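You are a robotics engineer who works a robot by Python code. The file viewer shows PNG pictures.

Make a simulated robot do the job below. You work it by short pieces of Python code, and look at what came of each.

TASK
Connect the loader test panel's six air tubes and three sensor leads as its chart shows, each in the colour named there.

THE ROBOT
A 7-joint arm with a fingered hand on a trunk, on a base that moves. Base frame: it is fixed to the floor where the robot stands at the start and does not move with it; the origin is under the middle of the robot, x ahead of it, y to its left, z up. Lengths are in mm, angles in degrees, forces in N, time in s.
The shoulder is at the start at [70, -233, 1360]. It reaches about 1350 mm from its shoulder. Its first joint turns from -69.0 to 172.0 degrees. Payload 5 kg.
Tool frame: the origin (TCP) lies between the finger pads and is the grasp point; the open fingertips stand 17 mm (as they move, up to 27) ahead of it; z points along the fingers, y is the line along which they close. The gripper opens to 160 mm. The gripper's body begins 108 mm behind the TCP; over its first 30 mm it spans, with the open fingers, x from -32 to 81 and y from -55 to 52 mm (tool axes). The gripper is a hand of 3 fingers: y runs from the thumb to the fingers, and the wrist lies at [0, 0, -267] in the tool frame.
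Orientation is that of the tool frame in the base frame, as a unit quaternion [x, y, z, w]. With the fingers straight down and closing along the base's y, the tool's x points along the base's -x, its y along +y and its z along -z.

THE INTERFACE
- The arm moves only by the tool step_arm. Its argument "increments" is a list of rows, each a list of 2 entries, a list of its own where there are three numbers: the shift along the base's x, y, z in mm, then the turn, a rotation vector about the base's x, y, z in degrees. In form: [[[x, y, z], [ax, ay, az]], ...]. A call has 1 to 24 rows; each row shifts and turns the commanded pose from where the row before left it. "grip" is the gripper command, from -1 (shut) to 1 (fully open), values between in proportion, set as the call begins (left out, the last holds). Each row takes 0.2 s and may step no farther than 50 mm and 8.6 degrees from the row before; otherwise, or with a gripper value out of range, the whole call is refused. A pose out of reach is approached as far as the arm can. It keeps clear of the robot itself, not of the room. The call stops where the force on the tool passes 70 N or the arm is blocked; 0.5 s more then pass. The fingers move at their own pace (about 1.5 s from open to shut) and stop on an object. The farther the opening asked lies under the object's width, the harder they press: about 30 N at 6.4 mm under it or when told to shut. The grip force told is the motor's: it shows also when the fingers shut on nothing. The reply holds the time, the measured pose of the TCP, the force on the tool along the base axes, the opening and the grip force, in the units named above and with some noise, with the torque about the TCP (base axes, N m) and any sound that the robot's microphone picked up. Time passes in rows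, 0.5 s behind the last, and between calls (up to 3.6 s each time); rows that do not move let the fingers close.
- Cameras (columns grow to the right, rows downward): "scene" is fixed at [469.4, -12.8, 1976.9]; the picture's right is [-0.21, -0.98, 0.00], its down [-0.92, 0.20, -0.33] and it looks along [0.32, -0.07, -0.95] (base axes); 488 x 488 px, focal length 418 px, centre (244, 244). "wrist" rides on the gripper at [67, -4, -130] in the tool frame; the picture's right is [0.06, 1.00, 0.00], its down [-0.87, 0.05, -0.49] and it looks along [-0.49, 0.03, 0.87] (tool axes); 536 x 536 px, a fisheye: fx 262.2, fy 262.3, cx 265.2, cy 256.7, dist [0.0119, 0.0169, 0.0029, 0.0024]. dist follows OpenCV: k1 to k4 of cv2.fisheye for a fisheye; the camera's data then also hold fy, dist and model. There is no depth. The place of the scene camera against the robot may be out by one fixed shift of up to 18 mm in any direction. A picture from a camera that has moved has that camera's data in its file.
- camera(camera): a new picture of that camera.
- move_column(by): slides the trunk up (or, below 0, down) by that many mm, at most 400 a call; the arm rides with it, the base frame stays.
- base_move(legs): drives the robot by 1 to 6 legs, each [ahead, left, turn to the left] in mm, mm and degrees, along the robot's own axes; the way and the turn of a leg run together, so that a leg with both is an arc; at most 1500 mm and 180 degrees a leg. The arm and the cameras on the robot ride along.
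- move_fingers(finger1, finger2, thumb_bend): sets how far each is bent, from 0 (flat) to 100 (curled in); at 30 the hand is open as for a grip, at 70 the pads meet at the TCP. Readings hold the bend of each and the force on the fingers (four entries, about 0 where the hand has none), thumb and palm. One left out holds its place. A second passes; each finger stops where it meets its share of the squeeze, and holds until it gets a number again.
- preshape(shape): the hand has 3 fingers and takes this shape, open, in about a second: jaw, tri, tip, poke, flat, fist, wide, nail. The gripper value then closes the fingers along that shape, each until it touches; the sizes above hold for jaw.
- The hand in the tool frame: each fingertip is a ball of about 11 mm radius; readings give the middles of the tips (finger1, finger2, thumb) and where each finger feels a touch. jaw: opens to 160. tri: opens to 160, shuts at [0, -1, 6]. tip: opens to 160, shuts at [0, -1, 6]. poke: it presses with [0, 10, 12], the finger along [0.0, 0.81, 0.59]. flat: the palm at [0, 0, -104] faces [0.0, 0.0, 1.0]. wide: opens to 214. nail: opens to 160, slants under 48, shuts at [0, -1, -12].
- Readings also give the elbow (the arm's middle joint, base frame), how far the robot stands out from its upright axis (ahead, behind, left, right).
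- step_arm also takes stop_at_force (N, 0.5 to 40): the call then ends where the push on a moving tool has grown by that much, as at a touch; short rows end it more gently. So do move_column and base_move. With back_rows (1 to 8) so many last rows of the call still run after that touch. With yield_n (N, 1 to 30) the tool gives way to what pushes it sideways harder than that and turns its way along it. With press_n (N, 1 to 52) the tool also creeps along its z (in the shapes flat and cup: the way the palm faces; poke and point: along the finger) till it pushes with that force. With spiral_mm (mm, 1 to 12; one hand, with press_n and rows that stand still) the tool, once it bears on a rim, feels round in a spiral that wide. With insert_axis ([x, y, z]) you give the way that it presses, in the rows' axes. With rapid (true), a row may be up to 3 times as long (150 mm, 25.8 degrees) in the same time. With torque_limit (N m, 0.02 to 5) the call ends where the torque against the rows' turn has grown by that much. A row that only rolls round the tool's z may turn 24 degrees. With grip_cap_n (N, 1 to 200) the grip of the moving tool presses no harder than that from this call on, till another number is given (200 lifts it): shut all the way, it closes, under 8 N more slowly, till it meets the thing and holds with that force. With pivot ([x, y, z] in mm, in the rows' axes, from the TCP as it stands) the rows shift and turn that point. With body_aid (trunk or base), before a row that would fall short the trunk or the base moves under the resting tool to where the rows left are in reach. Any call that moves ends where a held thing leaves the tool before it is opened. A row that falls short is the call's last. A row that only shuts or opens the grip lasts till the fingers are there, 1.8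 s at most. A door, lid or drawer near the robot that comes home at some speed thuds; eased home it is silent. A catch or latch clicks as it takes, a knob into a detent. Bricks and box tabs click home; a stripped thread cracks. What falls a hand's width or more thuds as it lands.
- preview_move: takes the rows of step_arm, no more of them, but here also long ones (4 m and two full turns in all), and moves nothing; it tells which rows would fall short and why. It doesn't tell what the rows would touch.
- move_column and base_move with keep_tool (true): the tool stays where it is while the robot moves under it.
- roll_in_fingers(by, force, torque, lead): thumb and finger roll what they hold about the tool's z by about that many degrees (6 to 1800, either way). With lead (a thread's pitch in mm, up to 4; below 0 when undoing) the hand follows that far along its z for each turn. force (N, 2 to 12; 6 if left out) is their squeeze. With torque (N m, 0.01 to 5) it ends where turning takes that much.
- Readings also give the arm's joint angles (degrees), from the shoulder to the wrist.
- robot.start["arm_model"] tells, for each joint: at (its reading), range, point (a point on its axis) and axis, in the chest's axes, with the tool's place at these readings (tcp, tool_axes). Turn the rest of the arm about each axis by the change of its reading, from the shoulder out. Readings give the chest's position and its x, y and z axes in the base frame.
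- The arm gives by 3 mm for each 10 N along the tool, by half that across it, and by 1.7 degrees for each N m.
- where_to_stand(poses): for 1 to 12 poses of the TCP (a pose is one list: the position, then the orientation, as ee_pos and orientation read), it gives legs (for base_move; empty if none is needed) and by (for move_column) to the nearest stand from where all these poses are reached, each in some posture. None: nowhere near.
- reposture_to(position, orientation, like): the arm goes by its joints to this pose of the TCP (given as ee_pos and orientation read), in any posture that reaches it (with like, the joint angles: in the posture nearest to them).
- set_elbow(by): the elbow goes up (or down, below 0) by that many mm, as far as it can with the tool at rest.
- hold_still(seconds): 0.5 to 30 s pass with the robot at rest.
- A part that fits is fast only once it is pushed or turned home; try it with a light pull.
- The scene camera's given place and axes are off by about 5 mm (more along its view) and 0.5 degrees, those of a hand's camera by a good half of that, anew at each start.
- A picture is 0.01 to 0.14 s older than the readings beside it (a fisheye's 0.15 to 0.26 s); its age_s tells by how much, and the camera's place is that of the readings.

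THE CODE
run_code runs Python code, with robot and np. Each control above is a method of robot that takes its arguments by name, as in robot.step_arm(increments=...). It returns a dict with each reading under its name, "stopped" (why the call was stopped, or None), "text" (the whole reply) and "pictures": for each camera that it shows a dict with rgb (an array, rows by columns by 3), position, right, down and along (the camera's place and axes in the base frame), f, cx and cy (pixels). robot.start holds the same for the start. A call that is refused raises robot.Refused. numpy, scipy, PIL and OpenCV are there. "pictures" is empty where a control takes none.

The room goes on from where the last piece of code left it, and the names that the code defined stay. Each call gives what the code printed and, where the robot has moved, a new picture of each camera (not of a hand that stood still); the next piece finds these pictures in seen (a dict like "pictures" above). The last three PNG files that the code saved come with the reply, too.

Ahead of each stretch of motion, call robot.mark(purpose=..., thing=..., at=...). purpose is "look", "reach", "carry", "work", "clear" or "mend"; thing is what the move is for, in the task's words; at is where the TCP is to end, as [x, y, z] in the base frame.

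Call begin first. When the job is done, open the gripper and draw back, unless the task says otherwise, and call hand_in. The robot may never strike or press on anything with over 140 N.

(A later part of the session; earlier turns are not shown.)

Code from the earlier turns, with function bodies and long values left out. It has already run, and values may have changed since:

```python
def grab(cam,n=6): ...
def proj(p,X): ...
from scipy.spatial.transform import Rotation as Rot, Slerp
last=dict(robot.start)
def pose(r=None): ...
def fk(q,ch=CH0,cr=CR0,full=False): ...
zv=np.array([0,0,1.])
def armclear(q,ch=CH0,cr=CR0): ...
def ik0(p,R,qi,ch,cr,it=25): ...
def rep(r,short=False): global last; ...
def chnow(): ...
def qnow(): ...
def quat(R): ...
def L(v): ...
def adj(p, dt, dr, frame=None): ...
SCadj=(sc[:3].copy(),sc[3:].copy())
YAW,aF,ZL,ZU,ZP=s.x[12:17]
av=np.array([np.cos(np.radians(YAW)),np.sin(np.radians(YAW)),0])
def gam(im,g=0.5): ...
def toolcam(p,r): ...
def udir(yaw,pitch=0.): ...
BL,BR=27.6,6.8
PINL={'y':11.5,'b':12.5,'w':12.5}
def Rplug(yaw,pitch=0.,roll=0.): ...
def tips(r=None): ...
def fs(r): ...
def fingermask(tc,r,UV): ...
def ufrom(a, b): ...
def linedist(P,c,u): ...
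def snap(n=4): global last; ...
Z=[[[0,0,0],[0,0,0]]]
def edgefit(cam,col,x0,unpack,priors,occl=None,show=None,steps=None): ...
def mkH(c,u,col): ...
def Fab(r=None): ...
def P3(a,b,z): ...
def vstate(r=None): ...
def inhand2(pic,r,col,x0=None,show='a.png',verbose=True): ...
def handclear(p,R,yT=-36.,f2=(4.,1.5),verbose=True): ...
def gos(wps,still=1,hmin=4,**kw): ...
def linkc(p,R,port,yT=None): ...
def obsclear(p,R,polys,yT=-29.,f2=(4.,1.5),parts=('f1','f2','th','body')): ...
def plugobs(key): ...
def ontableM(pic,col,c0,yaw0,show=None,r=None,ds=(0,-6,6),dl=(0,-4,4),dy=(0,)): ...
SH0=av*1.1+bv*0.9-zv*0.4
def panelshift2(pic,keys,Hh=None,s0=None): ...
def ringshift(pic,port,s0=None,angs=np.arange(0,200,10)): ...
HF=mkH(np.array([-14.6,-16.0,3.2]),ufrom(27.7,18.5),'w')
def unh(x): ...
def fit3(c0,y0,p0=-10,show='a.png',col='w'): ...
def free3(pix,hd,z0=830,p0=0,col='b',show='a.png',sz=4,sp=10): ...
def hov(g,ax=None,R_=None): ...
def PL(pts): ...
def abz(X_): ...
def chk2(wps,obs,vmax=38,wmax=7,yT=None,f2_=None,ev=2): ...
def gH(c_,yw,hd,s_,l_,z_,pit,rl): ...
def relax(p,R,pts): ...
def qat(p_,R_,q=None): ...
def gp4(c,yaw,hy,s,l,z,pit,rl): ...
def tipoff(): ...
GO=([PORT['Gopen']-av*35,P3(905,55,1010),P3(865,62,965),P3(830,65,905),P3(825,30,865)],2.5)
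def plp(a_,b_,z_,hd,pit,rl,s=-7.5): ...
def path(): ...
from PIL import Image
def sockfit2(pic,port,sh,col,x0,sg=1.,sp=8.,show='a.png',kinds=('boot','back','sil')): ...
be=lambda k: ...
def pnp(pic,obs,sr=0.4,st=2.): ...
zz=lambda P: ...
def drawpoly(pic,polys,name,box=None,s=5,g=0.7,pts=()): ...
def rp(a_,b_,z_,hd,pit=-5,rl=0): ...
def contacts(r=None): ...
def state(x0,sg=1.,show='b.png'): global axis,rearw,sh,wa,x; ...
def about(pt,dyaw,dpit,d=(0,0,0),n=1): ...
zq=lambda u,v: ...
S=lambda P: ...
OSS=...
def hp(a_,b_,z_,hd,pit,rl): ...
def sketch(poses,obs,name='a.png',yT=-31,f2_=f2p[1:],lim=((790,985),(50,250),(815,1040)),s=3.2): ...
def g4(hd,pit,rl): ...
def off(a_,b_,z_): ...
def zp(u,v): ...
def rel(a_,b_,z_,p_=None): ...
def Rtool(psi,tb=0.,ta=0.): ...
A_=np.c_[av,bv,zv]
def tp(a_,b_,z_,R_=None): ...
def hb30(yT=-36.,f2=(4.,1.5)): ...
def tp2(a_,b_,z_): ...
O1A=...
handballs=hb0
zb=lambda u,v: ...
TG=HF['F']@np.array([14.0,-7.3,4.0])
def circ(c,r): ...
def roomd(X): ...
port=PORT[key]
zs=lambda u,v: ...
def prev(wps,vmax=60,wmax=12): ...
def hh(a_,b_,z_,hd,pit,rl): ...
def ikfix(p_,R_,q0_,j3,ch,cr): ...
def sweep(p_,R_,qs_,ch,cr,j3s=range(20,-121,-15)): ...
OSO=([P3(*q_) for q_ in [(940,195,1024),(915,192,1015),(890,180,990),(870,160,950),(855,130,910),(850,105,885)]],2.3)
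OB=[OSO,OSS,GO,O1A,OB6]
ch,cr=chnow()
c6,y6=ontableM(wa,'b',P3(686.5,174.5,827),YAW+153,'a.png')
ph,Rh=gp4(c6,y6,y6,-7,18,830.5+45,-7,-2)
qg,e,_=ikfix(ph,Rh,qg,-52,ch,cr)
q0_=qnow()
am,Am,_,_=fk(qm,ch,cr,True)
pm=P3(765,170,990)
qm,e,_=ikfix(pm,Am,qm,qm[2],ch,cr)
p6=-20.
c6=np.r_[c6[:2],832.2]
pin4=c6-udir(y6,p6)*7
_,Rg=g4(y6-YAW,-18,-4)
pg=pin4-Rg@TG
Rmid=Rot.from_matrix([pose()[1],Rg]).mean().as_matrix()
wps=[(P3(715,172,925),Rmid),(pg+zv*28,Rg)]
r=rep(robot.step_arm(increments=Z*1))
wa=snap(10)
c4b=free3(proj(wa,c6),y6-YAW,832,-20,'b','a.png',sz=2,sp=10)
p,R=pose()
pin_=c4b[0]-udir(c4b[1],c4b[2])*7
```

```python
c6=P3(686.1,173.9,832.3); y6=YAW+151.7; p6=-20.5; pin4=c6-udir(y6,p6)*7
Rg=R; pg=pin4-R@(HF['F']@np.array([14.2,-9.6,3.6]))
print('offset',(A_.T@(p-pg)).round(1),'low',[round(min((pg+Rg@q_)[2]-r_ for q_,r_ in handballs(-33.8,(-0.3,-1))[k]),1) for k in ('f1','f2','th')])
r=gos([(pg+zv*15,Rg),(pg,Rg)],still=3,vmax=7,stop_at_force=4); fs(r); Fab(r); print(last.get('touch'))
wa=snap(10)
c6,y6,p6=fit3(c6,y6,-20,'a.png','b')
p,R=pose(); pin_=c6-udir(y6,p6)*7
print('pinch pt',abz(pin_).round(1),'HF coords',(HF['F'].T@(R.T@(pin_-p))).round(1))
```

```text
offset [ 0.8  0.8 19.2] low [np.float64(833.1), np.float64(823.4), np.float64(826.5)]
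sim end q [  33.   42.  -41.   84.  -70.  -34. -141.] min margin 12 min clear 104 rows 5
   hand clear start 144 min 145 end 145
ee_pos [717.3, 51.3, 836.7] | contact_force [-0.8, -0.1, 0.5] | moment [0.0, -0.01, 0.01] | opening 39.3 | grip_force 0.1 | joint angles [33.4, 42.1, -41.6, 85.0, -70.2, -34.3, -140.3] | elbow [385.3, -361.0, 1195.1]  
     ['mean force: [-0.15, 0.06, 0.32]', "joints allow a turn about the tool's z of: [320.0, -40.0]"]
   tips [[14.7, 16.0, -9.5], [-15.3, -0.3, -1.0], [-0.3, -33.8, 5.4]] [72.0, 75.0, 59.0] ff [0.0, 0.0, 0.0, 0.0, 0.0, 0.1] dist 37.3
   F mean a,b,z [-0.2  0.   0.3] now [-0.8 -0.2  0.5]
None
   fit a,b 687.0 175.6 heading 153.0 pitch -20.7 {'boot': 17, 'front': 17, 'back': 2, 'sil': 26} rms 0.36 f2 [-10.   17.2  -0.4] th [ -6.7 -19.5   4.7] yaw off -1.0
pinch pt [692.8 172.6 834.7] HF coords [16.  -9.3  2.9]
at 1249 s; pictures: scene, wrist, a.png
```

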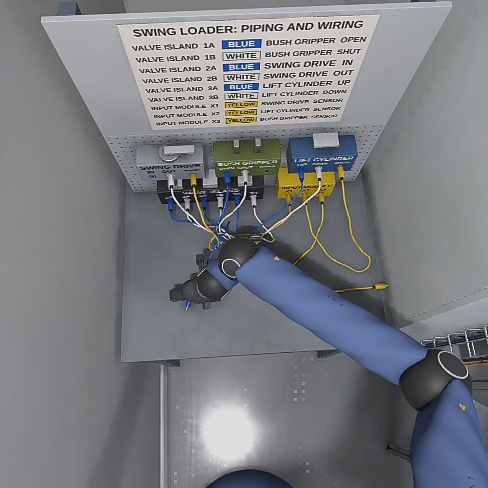

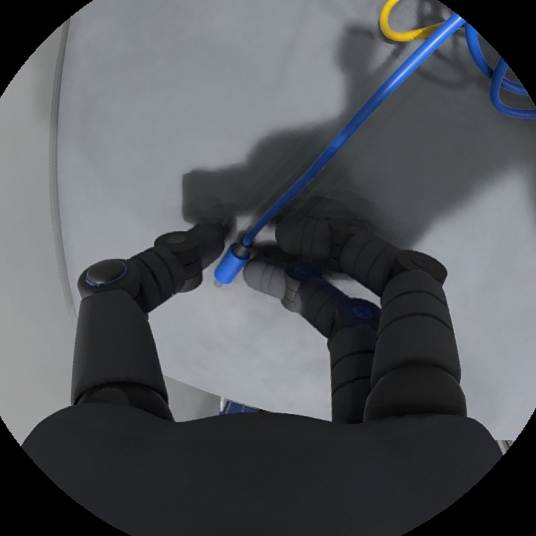

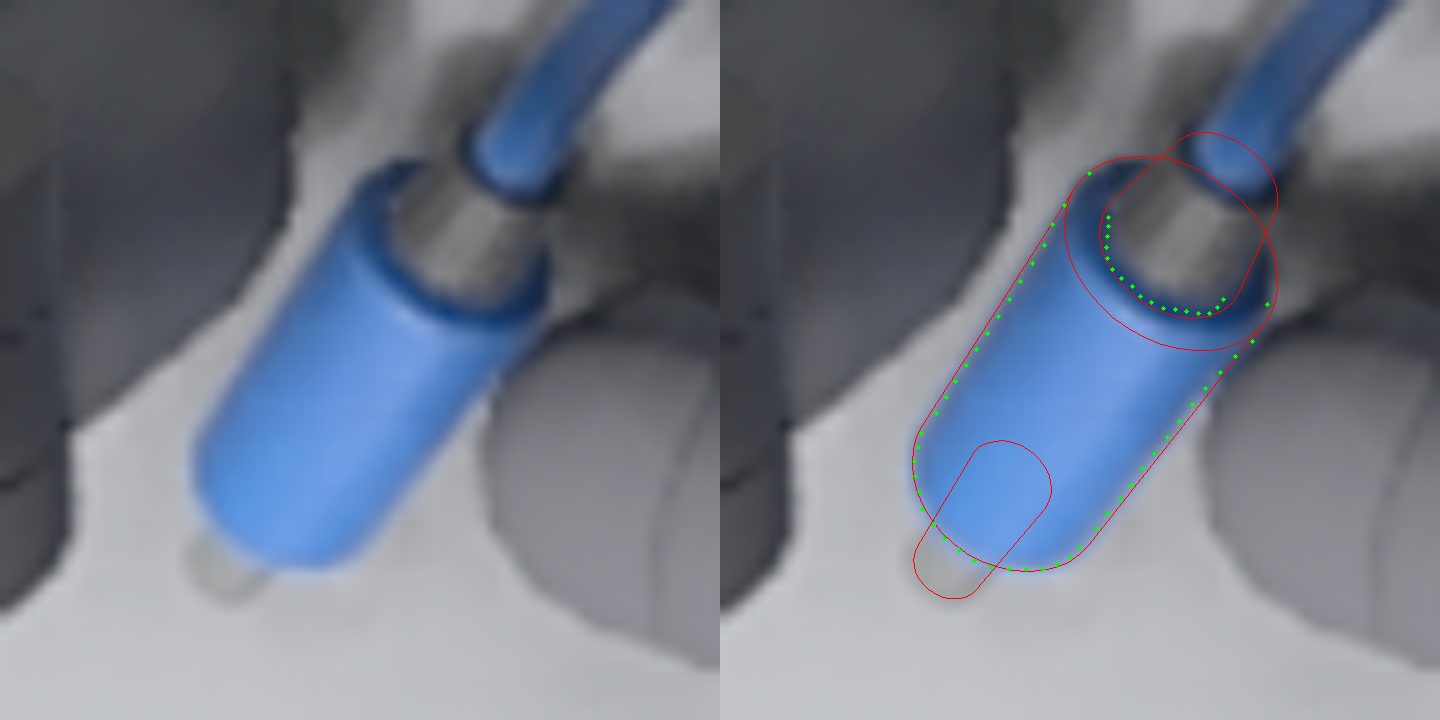

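```python
d_=R@(HF['F']@np.array([0.9,-1.0,-0.7]))
r=rep(robot.step_arm(increments=[[L(d_),[0,0,0]]]+Z*1,stop_at_force=4))
r=rep(robot.move_fingers(thumb_bend=63,finger2=75.8)); fs(r); contacts(); vstate()
wa=snap(6)
Image.fromarray(gam(wa['rgb'],0.7)[200:320,180:300]).resize((840,840),Image.BICUBIC).save('b.png')
```

```text
ee_pos [715.9, 52.7, 835.7] | contact_force [-0.2, -0.2, -0.3] | moment [-0.01, 0.01, 0.0] | opening 39.3 | grip_force 0.1 | joint angles [33.3, 42.0, -41.6, 85.0, -70.1, -34.4, -140.3] | elbow [387.4, -357.0, 1199.5]  
     ["joints allow a turn about the tool's z of: [320.0, -40.0]"]
ee_pos [715.9, 52.6, 835.6] | contact_force [0.1, 0.0, -0.2] | moment [0.05, -0.02, 0.01] | opening 31.3 | grip_force 6.0 | joint angles [33.3, 42.0, -41.6, 84.9, -70.1, -34.4, -140.3] | elbow [387.4, -357.0, 1199.5]  
     ['mean force: [-0.18, 0.1, 0.33]', 'touch: [-, [-11.1, -5.0, 2.4], [-5.0, -17.2, 4.4]]']
   tips [[15.3, 17.1, -8.7], [-15.4, 2.2, -0.3], [0.1, -23.9, 5.3]] [72.0, 74.0, 63.0] ff [0.1, 6.0, 0.0, 0.0, 5.7, 0.0] dist 30.9
    f2 offset s,l,up [ 0.4 -8.8 -0.8] 
    th offset s,l,up [ 1.   8.4 -0.5] along thumb 2.2
   dist 30.9  f2 touch offset [ 4.3 -7.2  2.7] 8.8  thumb offset [-5.1  6.7 -0.9]
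at 1252 s; pictures: scene, wrist, b.png
```

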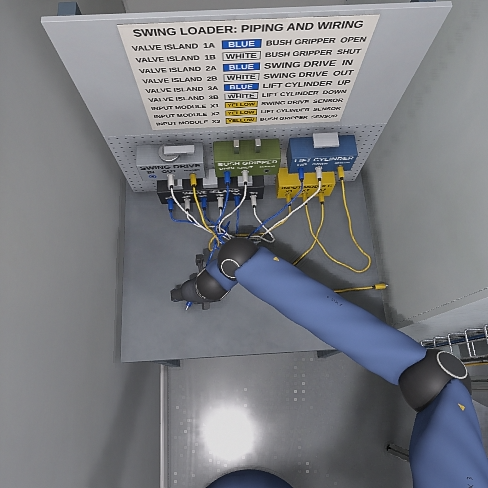

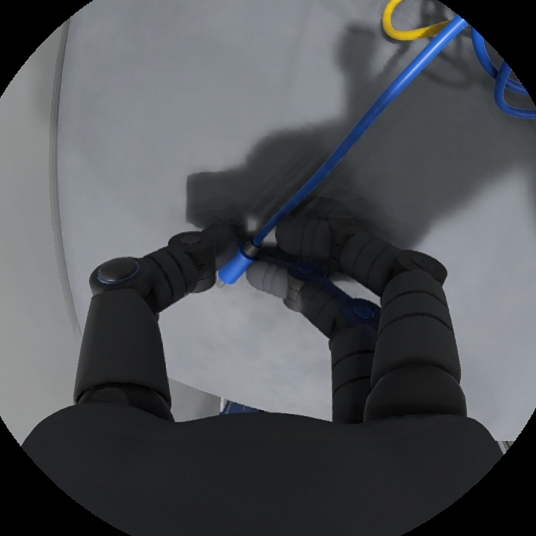

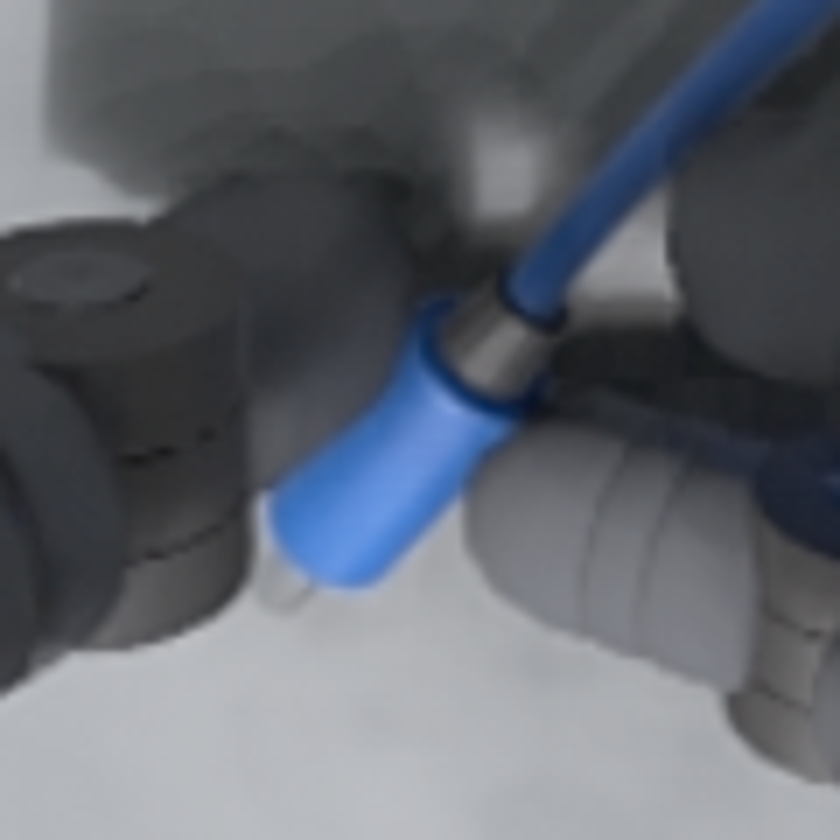

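```python
r=rep(robot.move_fingers(thumb_bend=65.5,finger2=79)); fs(r); contacts()
robot.mark(purpose='carry',thing='blue air tube plug to SWING DRIVE IN',at=L(port-av*40))
r=rep(robot.step_arm(increments=[[L(zv*4),[0,0,0]],[L(zv*9),[0,0,0]]]+Z*3)); fs(r); contacts(); Fab(r)
wa=snap(10)
c_,u_,xh=inhand2(wa,last,'b'); print('HF coords of pinch pt',(HF['F'].T@(c_-u_*7)).round(1),'dir',(HF['F'].T@u_).round(2))
H=mkH(c_,u_,'b')
```

```text
ee_pos [716.9, 54.2, 835.3] | contact_force [0.1, 1.4, 1.4] | moment [0.05, 0.02, -0.02] | opening 28.5 | grip_force 15.3 | joint angles [33.4, 41.9, -41.7, 84.8, -70.1, -34.4, -140.4] | elbow [387.1, -358.5, 1197.0]  
     ['mean force: [0.01, 0.49, 0.73]', 'touch: [-, [-10.8, -1.9, 4.2], [-5.0, -14.3, 6.0]]']
   tips [[15.3, 17.1, -8.7], [-14.9, 3.1, -2.1], [0.2, -20.8, 7.0]] [72.0, 74.0, 67.0] ff [0.0, 15.5, 0.1, 0.0, 15.0, 0.0] dist 29.7
    f2 offset s,l,up [ 0.8 -7.6 -4.9] 
    th offset s,l,up [ 1.2  8.3 -0.4] along thumb 2.0
ee_pos [717.3, 52.1, 849.3] | contact_force [0.8, -0.2, 0.2] | moment [-0.02, 0.0, -0.02] | opening 28.5 | grip_force 14.6 | joint angles [33.9, 42.4, -41.5, 85.9, -71.5, -34.2, -139.0] | elbow [391.1, -358.8, 1203.5]  
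     ['mean force: [-0.7, 0.08, 0.21]', 'touch: [-, [-10.6, -2.3, 4.7], [-5.3, -12.2, 6.0]]', "joints allow a turn about the tool's z of: [320.0, -40.0]"]
   tips [[15.1, 18.2, -9.1], [-14.6, 3.7, -0.7], [0.2, -22.1, 6.0]] [71.0, 74.0, 67.0] ff [0.0, 15.7, 0.0, 0.0, 14.2, 0.0] dist 30.5
    f2 offset s,l,up [ 1.  -8.2 -3.7] 
    th offset s,l,up [ 0.3 11.1 -2.4] along thumb 4.5
   F mean a,b,z [-0.7 -0.   0.2] now [ 0.8 -0.1  0.2]
inhand c [-17.9  -11.95  11.9 ] phi,tilt [28.21 14.45] sd [1.57 0.2  2.34 0.58 1.25] dT 17.7 d2 15.6 dM 3.6 s_T -26.1 s_2 -26.9 tip [-41.63 -24.67  18.84] {'boot': 17, 'front': 17, 'back': 0, 'sil': 11} rms 0.53
HF coords of pinch pt [17.1 -3.2 -4.4] dir [1.   0.01 0.07]
at 1257 s; pictures: scene, wrist, a.png
```

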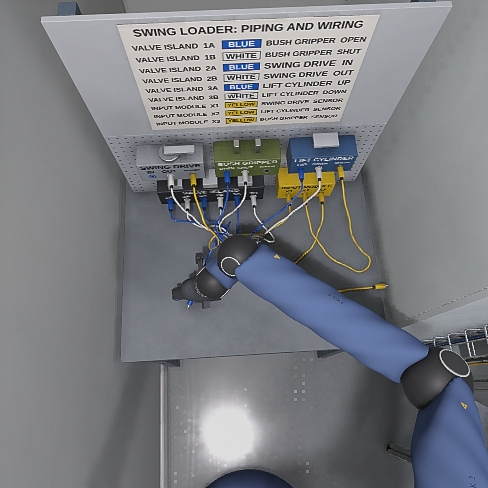

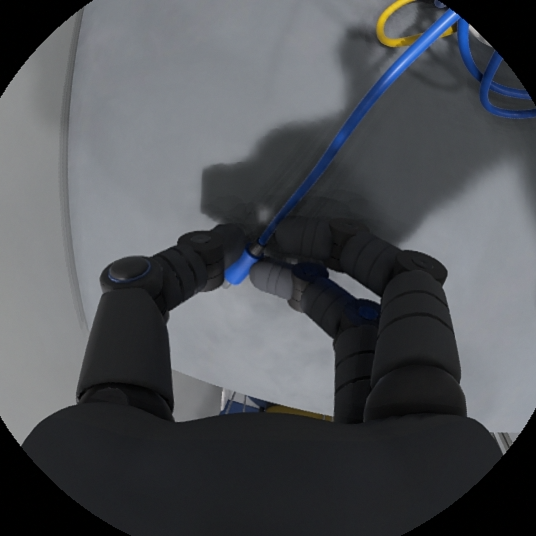

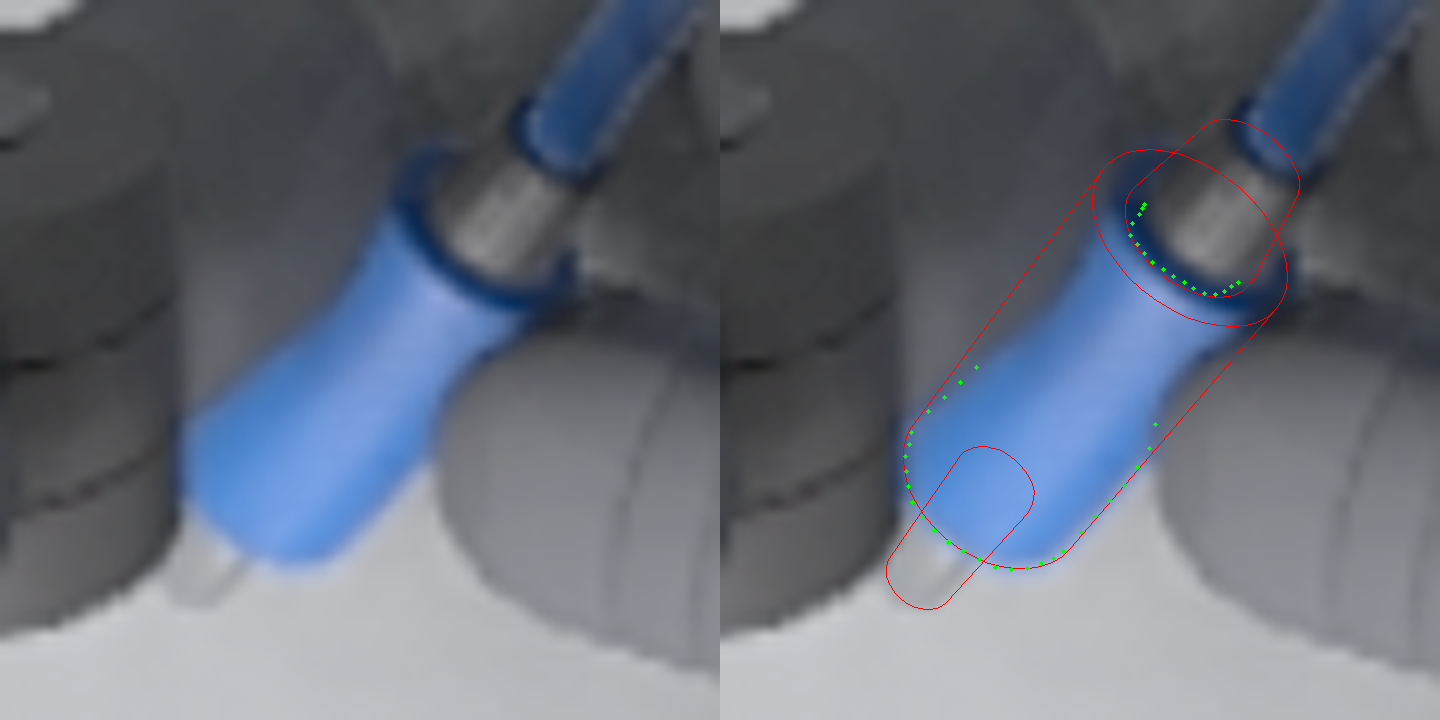

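```python
def inhand3(pic,col,tm,x0,show='a.png',sm=0.25):
    tc=toolcam(pic,last); un=lambda x:(x[:3],ufrom(*x[3:5])); oc=lambda UV:fingermask(tc,last,UV)
    def pr(x):
        c,u=un(x); d=(tm-c)-u*((tm-c)@u); vd=tm-tc['position']; vd=vd-u*(vd@u); vd/=np.linalg.norm(vd)
        return np.r_[(d@vd)/sm,(d@np.cross(u,vd))/1.0,(x[3]-x0[3])/10,(x[4]-x0[4])/10]
    x,cnt,rms,sd=edgefit(tc,col,np.array(x0,float),un,pr,oc,show); c,u=un(x)
    print('inhand3 c',c,'phi,tilt',x[3:5],'sd',sd,'pinch ahead of rear %.1f'%((tm-c)@u+BL/2),'dM %.1f'%linedist(tm,c,u),'tip',c+u*(BL/2+PINL[col]),cnt,'rms %.2f'%rms); return c,u,x
tm=np.array([-7.9,-7.7,5.2])
c_,u_,xh=inhand3(wa,'b',tm,np.r_[tm+ufrom(28,16)*8,28,16])
H=mkH(c_,u_,'b')
OB=[OSO,OSS,GO,O1A,*plugobs('Sout'),*plugobs('SS')]
for rl in (0,4,8,12):
    R2=Rplug(YAW,1,rl)@H['F'].T
    for g in (24,-14):
        pp,RR=hov(g); q_=ikfix(pp,RR,[68,21,-45,36,-80,-51,1],-45,ch,cr)[0]; print(rl,g,handclear(pp,RR,-21,(3.5,-1),False),obsclear(pp,RR,OB,-21,(3.5,-1)),'open',obsclear(pp,RR,OB,-32,(3.5,-1))[4],'link %.0f'%linkc(pp,RR,port),q_.round(),round(armclear(q_,ch,cr)))
```

```text
inhand3 c [-15.13 -11.65   7.78] phi,tilt [27.58 16.54] sd [0.22 0.1  0.31 0.46 0.41] pinch ahead of rear 5.2 dM 0.2 tip [-38.75 -23.99  15.7 ] {'boot': 16, 'front': 17, 'back': 0, 'sil': 9} rms 0.49
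0 24 12.9 [22.4, 75.9, 149.6, 139.9, 29.7, 25.1, 72.6, 71.9] open 20.1 link 49 [ 64.  21. -45.  46. -92. -63.  15.] 8
0 -14 5.2 [20.5, 72.8, 149.1, 139.3, 13.0, 16.3, 65.4, 68.5] open 5.2 link 11 [ 66.  19. -45.  39. -83. -63.   4.] 8
4 24 30.6 [22.6, 72.3, 144.4, 138.1, 29.1, 24.4, 69.0, 68.3] open 20.4 link 49 [ 62.  23. -45.  51. -90. -59.  15.] 26
4 -14 5.1 [19.3, 69.3, 144.0, 137.5, 12.0, 15.2, 61.6, 64.8] open 4.2 link 11 [ 65.  22. -45.  43. -82. -59.   5.] 26
8 24 43.1 [21.7, 68.2, 139.4, 136.5, 28.2, 23.3, 64.9, 64.1] open 19.6 link 49 [ 61.  25. -45.  54. -87. -55.  15.] 44
8 -14 5.1 [18.0, 65.6, 139.0, 135.8, 10.6, 13.8, 57.5, 60.7] open 2.8 link 11 [ 64.  24. -45.  47. -81. -55.   6.] 44
12 24 43.0 [20.5, 64.0, 134.5, 134.8, 27.4, 22.3, 60.6, 59.7] open 18.9 link 49 [ 60.  28. -45.  58. -85. -51.  15.] 61
12 -14 5.0 [16.4, 61.2, 134.2, 134.2, 9.1, 12.3, 53.0, 56.3] open 1.4 link 11 [ 63.  26. -45.  50. -79. -51.   6.] 61
at 1257 s; pictures: a.png
```

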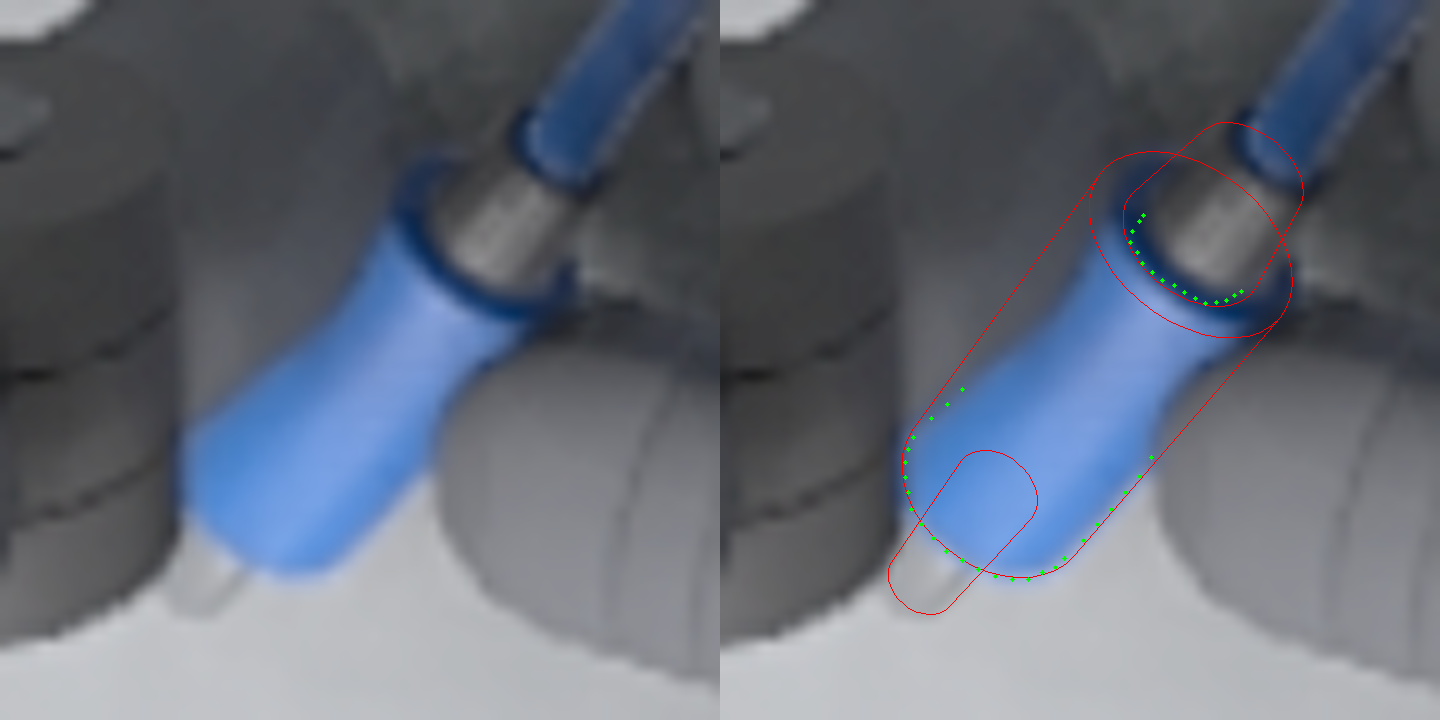

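```python
ROLL=7; R2=Rplug(YAW,1,ROLL)@H['F'].T
lr=Rplug(YAW,0,ROLL)[:,1]; ur=Rplug(YAW,0,ROLL)[:,2]
wps=[plp(665,215,865,145,-10,-4),plp(645,275,895,132,-3,-3),plp(720,280,955,100,6,0),plp(810,268,1000,55,12,5),plp(880,250,1020,15,9,8),hov(24,R_=Rplug(YAW,4,ROLL)@H['F'].T)]
chk2(wps,OB,vmax=32,ev=2); print(prev(wps)[:300])
```

```text
0 [702. 157. 848.] q [  34.   42.  -41.   85.  -71.  -34. -140.] hc 149.9 [97.7, 78.9, 96.2, 96.5, 186.6, 179.4, 176.7, 169.0]
2 [679. 193. 863.] q [  34.   40.  -40.   86.  -74.  -33. -131.] hc 116.3 [117.5, 106.0, 130.0, 128.7, 195.6, 188.0, 192.6, 184.8]
4 [655. 252. 887.] q [  35.   36.  -38.   87.  -77.  -34. -116.] hc 61.9 [148.2, 148.1, 177.9, 170.9, 211.8, 203.9, 218.7, 211.1]
6 [658. 264. 912.] q [  34.   35.  -35.   89.  -77.  -34. -103.] hc 57.4 [156.2, 153.3, 184.2, 182.8, 213.9, 205.9, 219.5, 211.8]
8 [689. 266. 936.] q [ 35.  35. -32.  88. -77. -35. -92.] hc 64.7 [145.1, 140.5, 172.1, 180.7, 196.1, 188.2, 199.3, 191.5]
10 [721. 267. 956.] q [ 35.  35. -30.  87. -76. -37. -82.] hc 74.6 [136.8, 131.4, 161.9, 177.2, 182.5, 174.7, 183.4, 175.7]
12 [745. 266. 972.] q [ 35.  34. -28.  88. -75. -41. -71.] hc 81.0 [124.4, 132.8, 161.6, 167.6, 155.3, 148.3, 180.7, 173.0]
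14 [769. 263. 985.] q [ 35.  33. -26.  88. -73. -45. -61.] hc 82.7 [103.5, 136.1, 163.9, 154.8, 129.0, 122.1, 158.0, 152.7]
16 [792. 260. 996.] q [ 36.  32. -25.  87. -73. -51. -50.] hc 85.3 [85.2, 121.8, 167.9, 145.4, 106.9, 100.0, 134.7, 129.7]
18 [ 815.  258. 1005.] q [ 37.  30. -24.  85. -74. -57. -38.] hc 78.9 [71.0, 106.9, 169.6, 139.7, 89.8, 83.1, 116.0, 111.3]
20 [ 836.  254. 1013.] q [ 40.  27. -23.  81. -78. -64. -25.] hc 68.8 [59.1, 95.7, 158.9, 137.8, 77.6, 71.0, 101.6, 97.3]
22 [ 858.  251. 1019.] q [ 43.  24. -21.  75. -83. -71. -13.] hc 60.6 [44.8, 85.8, 149.5, 136.8, 63.7, 57.1, 88.5, 84.8]
24 [ 886.  248. 1021.] q [ 48.  19. -19.  64. -88. -78.  -1.] hc 54.6 [27.4, 74.9, 142.7, 135.8, 41.8, 35.7, 73.8, 71.4]
26 [ 903.  246. 1022.] q [ 52.  18. -18.  56. -88. -80.   3.] hc 44.0 [20.4, 68.5, 139.6, 135.2, 27.6, 22.5, 65.4, 64.3]
every row is in reach
fingertips at the last pose, as now bent (base frame): [[907.0, 123.0, 1023.0], [941.0, 120.0, 1027.0], [937.0, 91.0, 1022.0]]
at 1257 s; pictures: scene, wrist
```

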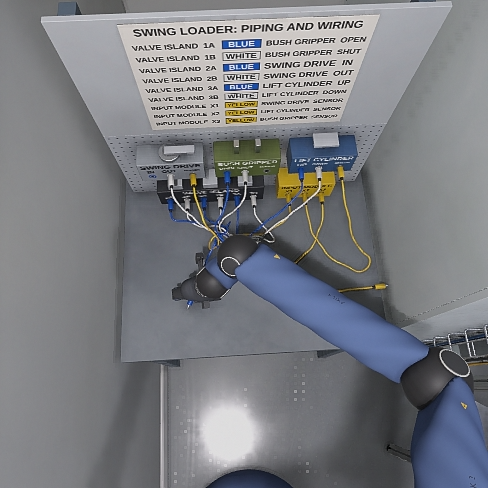

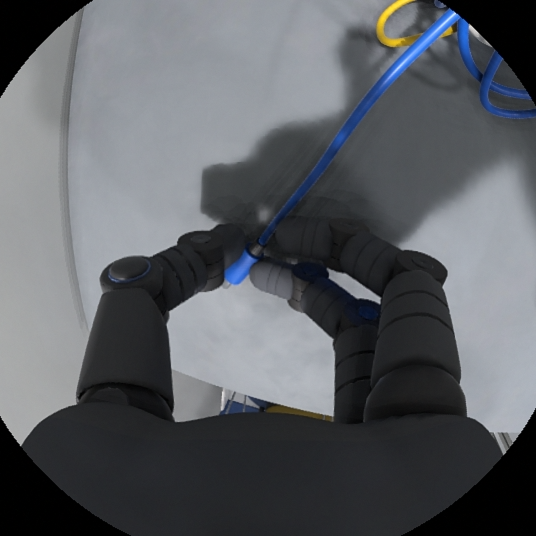

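```python
r=gos(wps,still=3,vmax=32,stop_at_force=5); fs(r); Fab(r); contacts()
wa=snap(8); print([abz(t).round(1) for t in tips()])
Image.fromarray(gam(wa['rgb'],0.8)).resize((1072,1072),Image.BICUBIC).save('b.png')
sc=adj(grab('scene',6),*SCadj); drawpoly(sc,[],'c.png',box=(130,150,300,320),s=6)
```

```text
sim end q [ 52.  18. -18.  56. -88. -80.   3.] min margin -5 min clear 39 rows 26
   hand clear start 150 min 44 end 44
ee_pos [912.4, 115.5, 1022.8] | contact_force [0.6, 0.6, -0.5] | moment [-0.01, 0.03, 0.04] | opening 27.9 | grip_force 15.0 | joint angles [58.4, 29.5, -48.6, 66.9, -84.9, -55.2, 14.8] | elbow [507.8, -192.5, 1301.7]  
     ['touch: [-, [-11.0, -1.1, 4.4], [-4.3, -12.3, 5.9]]', "joints allow a turn about the tool's z of: [160.0, -200.0]"]
ee_pos [929.1, 112.2, 1024.3] | contact_force [-0.9, -0.4, 0.2] | moment [0.02, -0.03, -0.01] | opening 27.9 | grip_force 15.4 | joint angles [64.2, 28.2, -56.4, 59.4, -84.9, -49.7, 21.0] | elbow [535.0, -169.4, 1342.7]  
     ['mean force: [0.01, -0.17, -0.14]', 'touch: [-, [-10.7, -1.0, 2.8], [-3.0, -12.4, 6.3]]', "joints allow a turn about the tool's z of: [150.0, -230.0]"]
   tips [[15.1, 18.2, -9.1], [-14.6, 3.7, -0.7], [0.2, -19.7, 6.6]] [71.0, 74.0, 67.0] ff [0.1, 16.6, 0.1, 0.0, 14.1, 0.1] dist 28.6
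   F mean a,b,z [ 0.  -0.2 -0.1] now [-0.8 -0.5  0.2]
    f2 offset s,l,up [-0.1 -6.6 -2.3] 
    th offset s,l,up [-0.6  7.8 -1.6] along thumb 3.0
[array([ 879.5,  254.9, 1022.7]), array([ 913.4,  256.1, 1026.3]), array([ 913.7,  227.9, 1021.4])]
at 1276 s; pictures: scene, wrist, b.png, c.png
```

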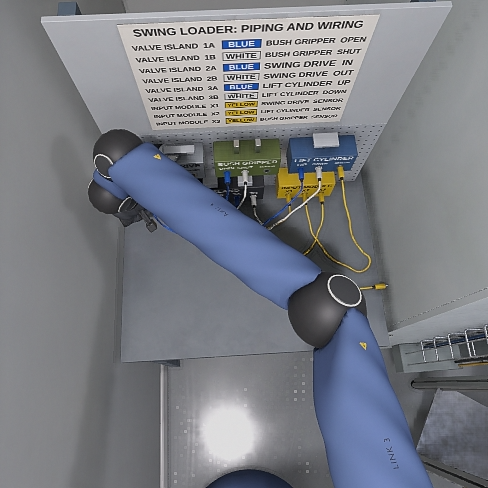

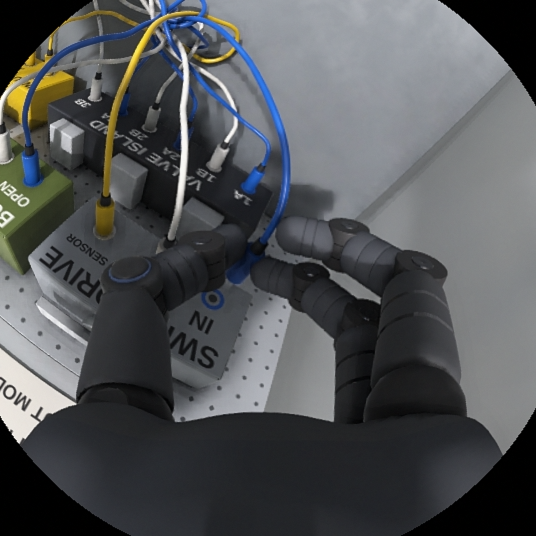

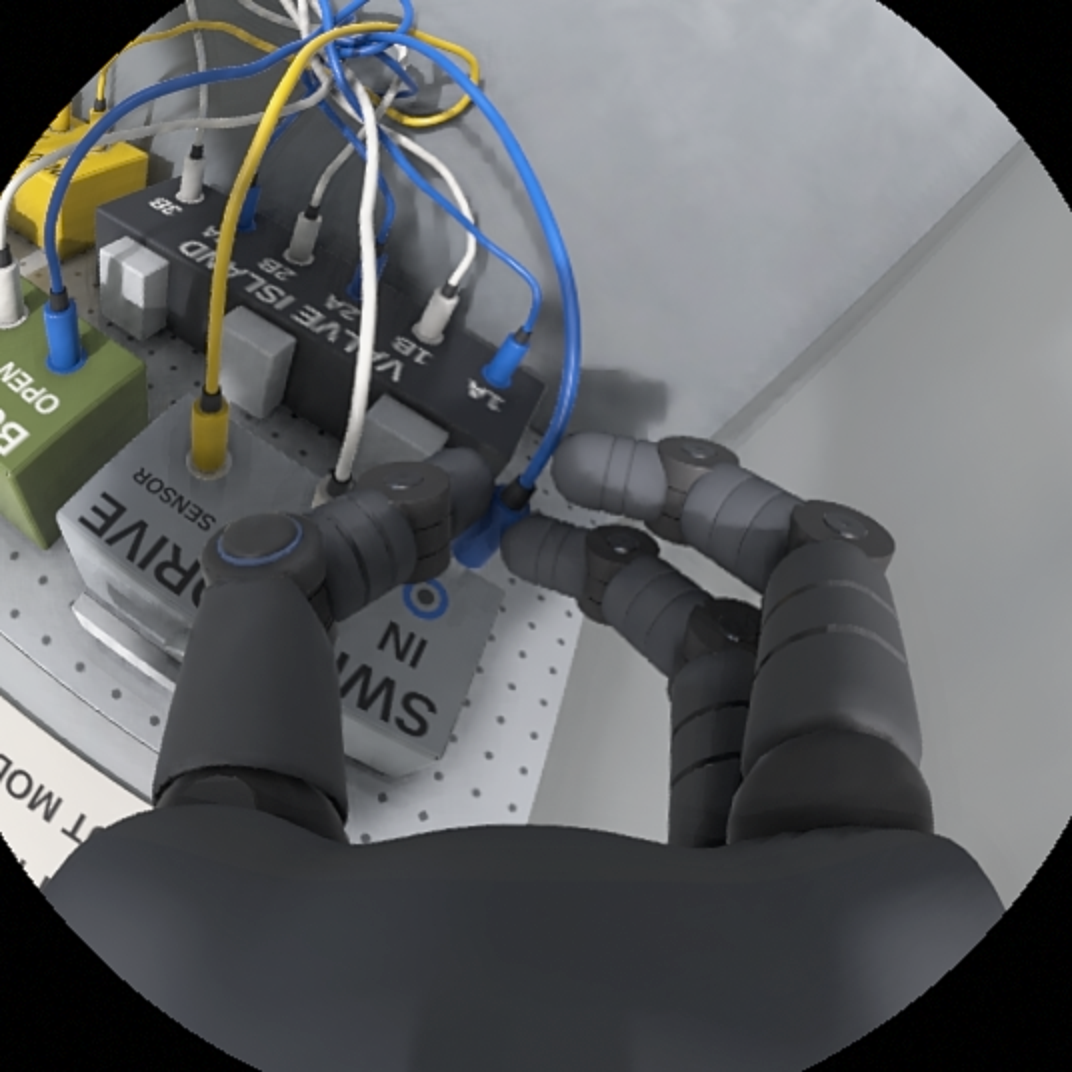

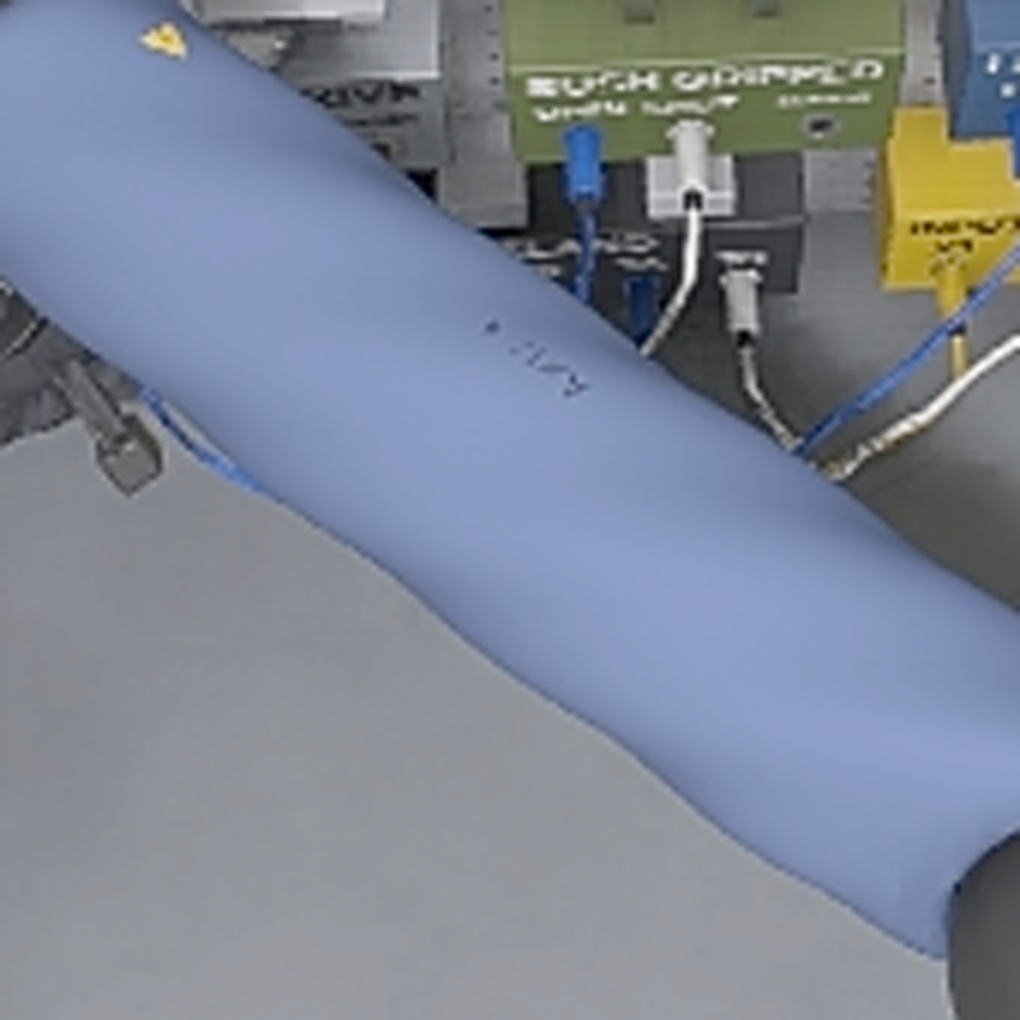

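```python
wa=snap(12)
tm=np.array([-7.35,-6.85,4.9])
c_,u_,xh=inhand2(wa,last,'b',show='b.png')
c_,u_,xh=inhand3(wa,'b',tm,np.r_[tm+ufrom(28,15)*8,28,15]); H=mkH(c_,u_,'b')
sh=panelshift2(wa,['Sin'],Hh=H,s0=SH0); axis=port+sh; tipoff(); print(ringshift(wa,port,sh))
ch,cr=chnow(); print('armclear now',armclear(qnow(),ch,cr),[abz(q_).round().tolist() for q_ in fk(qnow(),ch,cr,True)[2][3:]])
R2=Rplug(YAW,1,ROLL)@H['F'].T
print(prev([hov(4,axis),hov(-14,axis)])[:200])
for g in (4,-14):
    pp,RR=hov(g,axis); q_=ik0(pp,RR,qnow(),ch,cr)[0]; print(g,q_.round(),round(armclear(q_,ch,cr)),handclear(pp,RR,-21,(3.5,-1),False),obsclear(pp,RR,OB,-21,(3.5,-1)),'link %.0f'%linkc(pp,RR,port))
```

```text
inhand c [-16.17 -10.63  10.22] phi,tilt [29.5  12.18] sd [0.93 0.13 1.4  0.5  0.9 ] dT 16.0 d2 14.7 dM 3.6 s_T -24.1 s_2 -24.3 tip [-39.82 -24.01  16.08] {'boot': 13, 'front': 17, 'back': 0, 'sil': 6} rms 0.23
inhand3 c [-13.89 -10.39   6.78] phi,tilt [29.06 14.06] sd [0.2  0.1  0.28 0.48 0.43] pinch ahead of rear 6.1 dM 0.1 tip [-37.47 -23.49  13.53] {'boot': 13, 'front': 17, 'back': 0, 'sil': 5} rms 0.24
      Sin [-1.3  0. ] cost 0.04 vis 0.79
   panel shift a,b,z [ 1.2 -0.3 -0.5] cost 0.8
   tip rel. axis a,b,z [-26.3   1.2   2.5] yaw -0.9 pitch 6.6 KN 51.2
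ring: too few
[ 1.14 -0.49 -0.46]
armclear now 36.463330731695464 [[556.0, -89.0, 1340.0], [833.0, 234.0, 1356.0], [805.0, 274.0, 1276.0], [824.0, 268.0, 1225.0]]
every row is in reach
fingertips at the last pose, as now bent (base frame): [[947.0, 114.0, 1027.0], [981.0, 113.0, 1028.0], [977.0, 84.0, 1023.0]]
4 [ 67.  26. -56.  48. -84. -45.  12.] 43 17.5 [14.7, 63.9, 137.7, 135.7, 12.4, 12.3, 57.6, 59.9] link 25
-14 [ 69.  24. -56.  43. -81. -45.   8.] 43 -0.5 [17.7, 65.6, 139.0, 136.3, 9.1, 12.9, 56.9, 60.6] link 7
at 1276 s; pictures: scene, wrist, b.png, a.png
```

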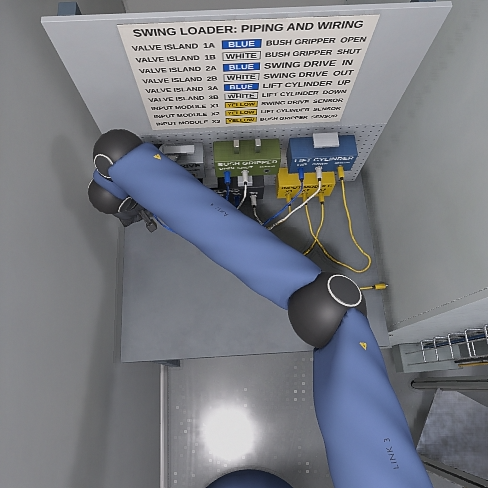

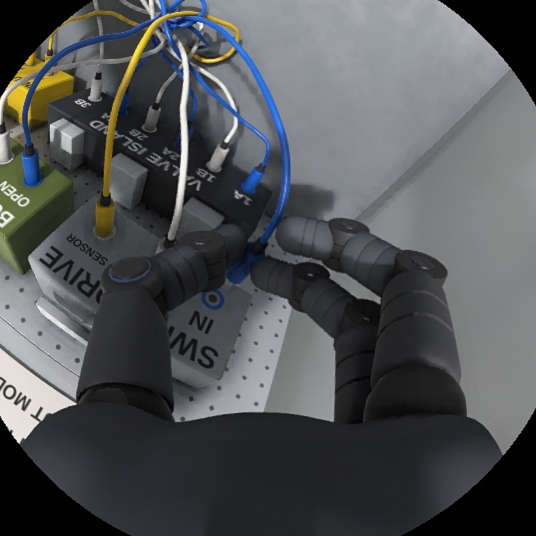

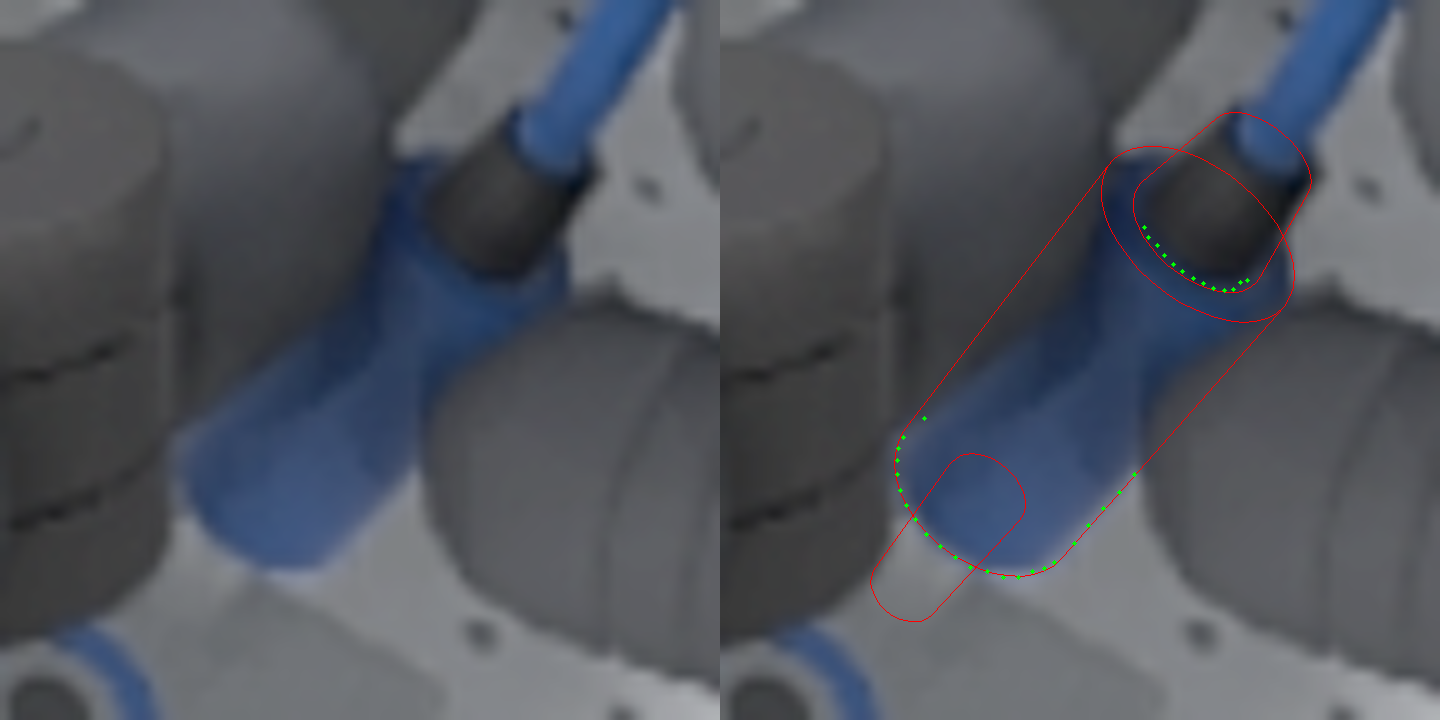

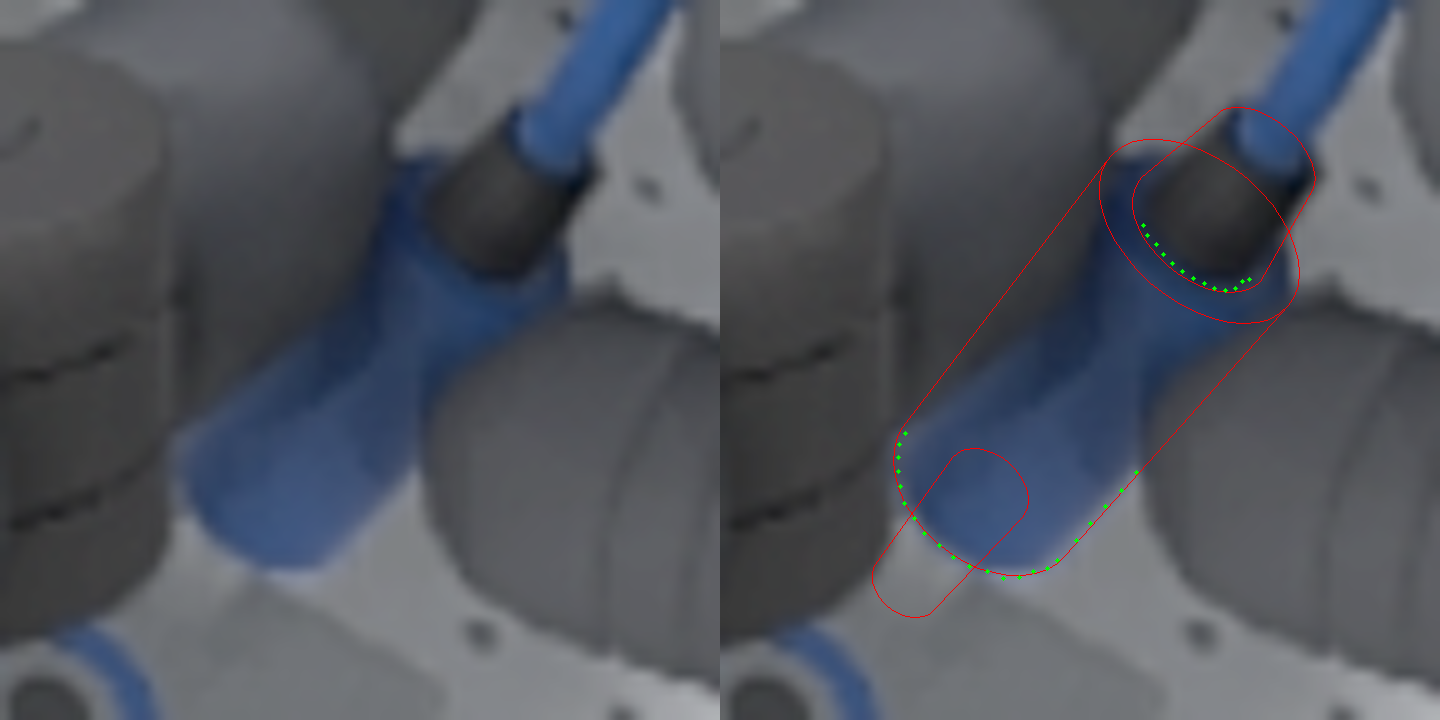

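```python
H=mkH(c_+np.array([-0.3,0,0.5]),ufrom(29.1,13.8),'b'); R2=Rplug(YAW,1.5,ROLL)@H['F'].T
r=gos([hov(4.5,axis)],still=3,vmax=10,wmax=3); fs(r); Fab(r); contacts()
wa=snap(12)
tm=0.7*tm+0.3*(np.array(last['touch'][1])+np.array(last['touch'][2]))/2
c_,u_,xh=inhand3(wa,'b',tm+[-0.2,0,0.4],xh); H=mkH(c_,u_,'b')
sh=panelshift2(wa,['Sin'],Hh=H,s0=sh); axis=port+sh; tipoff()
Image.fromarray(gam(wa['rgb'],0.7)[200:340,170:310]).resize((980,980),Image.BICUBIC).save('b.png')
```

```text
sim end q [ 67.  26. -56.  48. -84. -45.  12.] min margin 0 min clear 40 rows 5
   hand clear start 45 min 19 end 19
ee_pos [950.9, 107.1, 1025.5] | contact_force [-0.3, -0.3, 0.3] | moment [0.01, -0.03, 0.03] | opening 27.8 | grip_force 15.2 | joint angles [69.9, 26.9, -63.8, 50.0, -82.6, -39.4, 15.9] | elbow [546.8, -147.6, 1383.1]  
     ['mean force: [-0.16, -0.11, -0.17]', 'touch: [-, [-10.2, -1.3, 4.0], [-4.1, -12.3, 6.0]]', "joints allow a turn about the tool's z of: [160.0, -200.0]"]
   tips [[15.1, 18.2, -9.1], [-14.6, 3.7, -0.7], [0.2, -19.7, 6.6]] [71.0, 74.0, 67.0] ff [0.0, 16.6, 0.0, 0.0, 14.2, 0.1] dist 28.6
   F mean a,b,z [-0.1 -0.1 -0.2] now [-0.3 -0.3  0.3]
    f2 offset s,l,up [ 0.  -7.4 -3.4] 
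    th offset s,l,up [ 0.2  8.5 -1.2] along thumb 2.8
inhand3 c [-13.96 -10.32   7.14] phi,tilt [29.24 14.06] sd [0.2  0.13 0.28 0.53 0.56] pinch ahead of rear 6.2 dM 0.1 tip [-37.49 -23.5   13.9 ] {'boot': 12, 'front': 8, 'back': 0, 'sil': 2} rms 0.16
no ports
   tip rel. axis a,b,z [-4.3  1.7  0.1] yaw -0.3 pitch 1.4 KN 22.9
at 1278 s; pictures: scene, wrist, a.png, b.png
```

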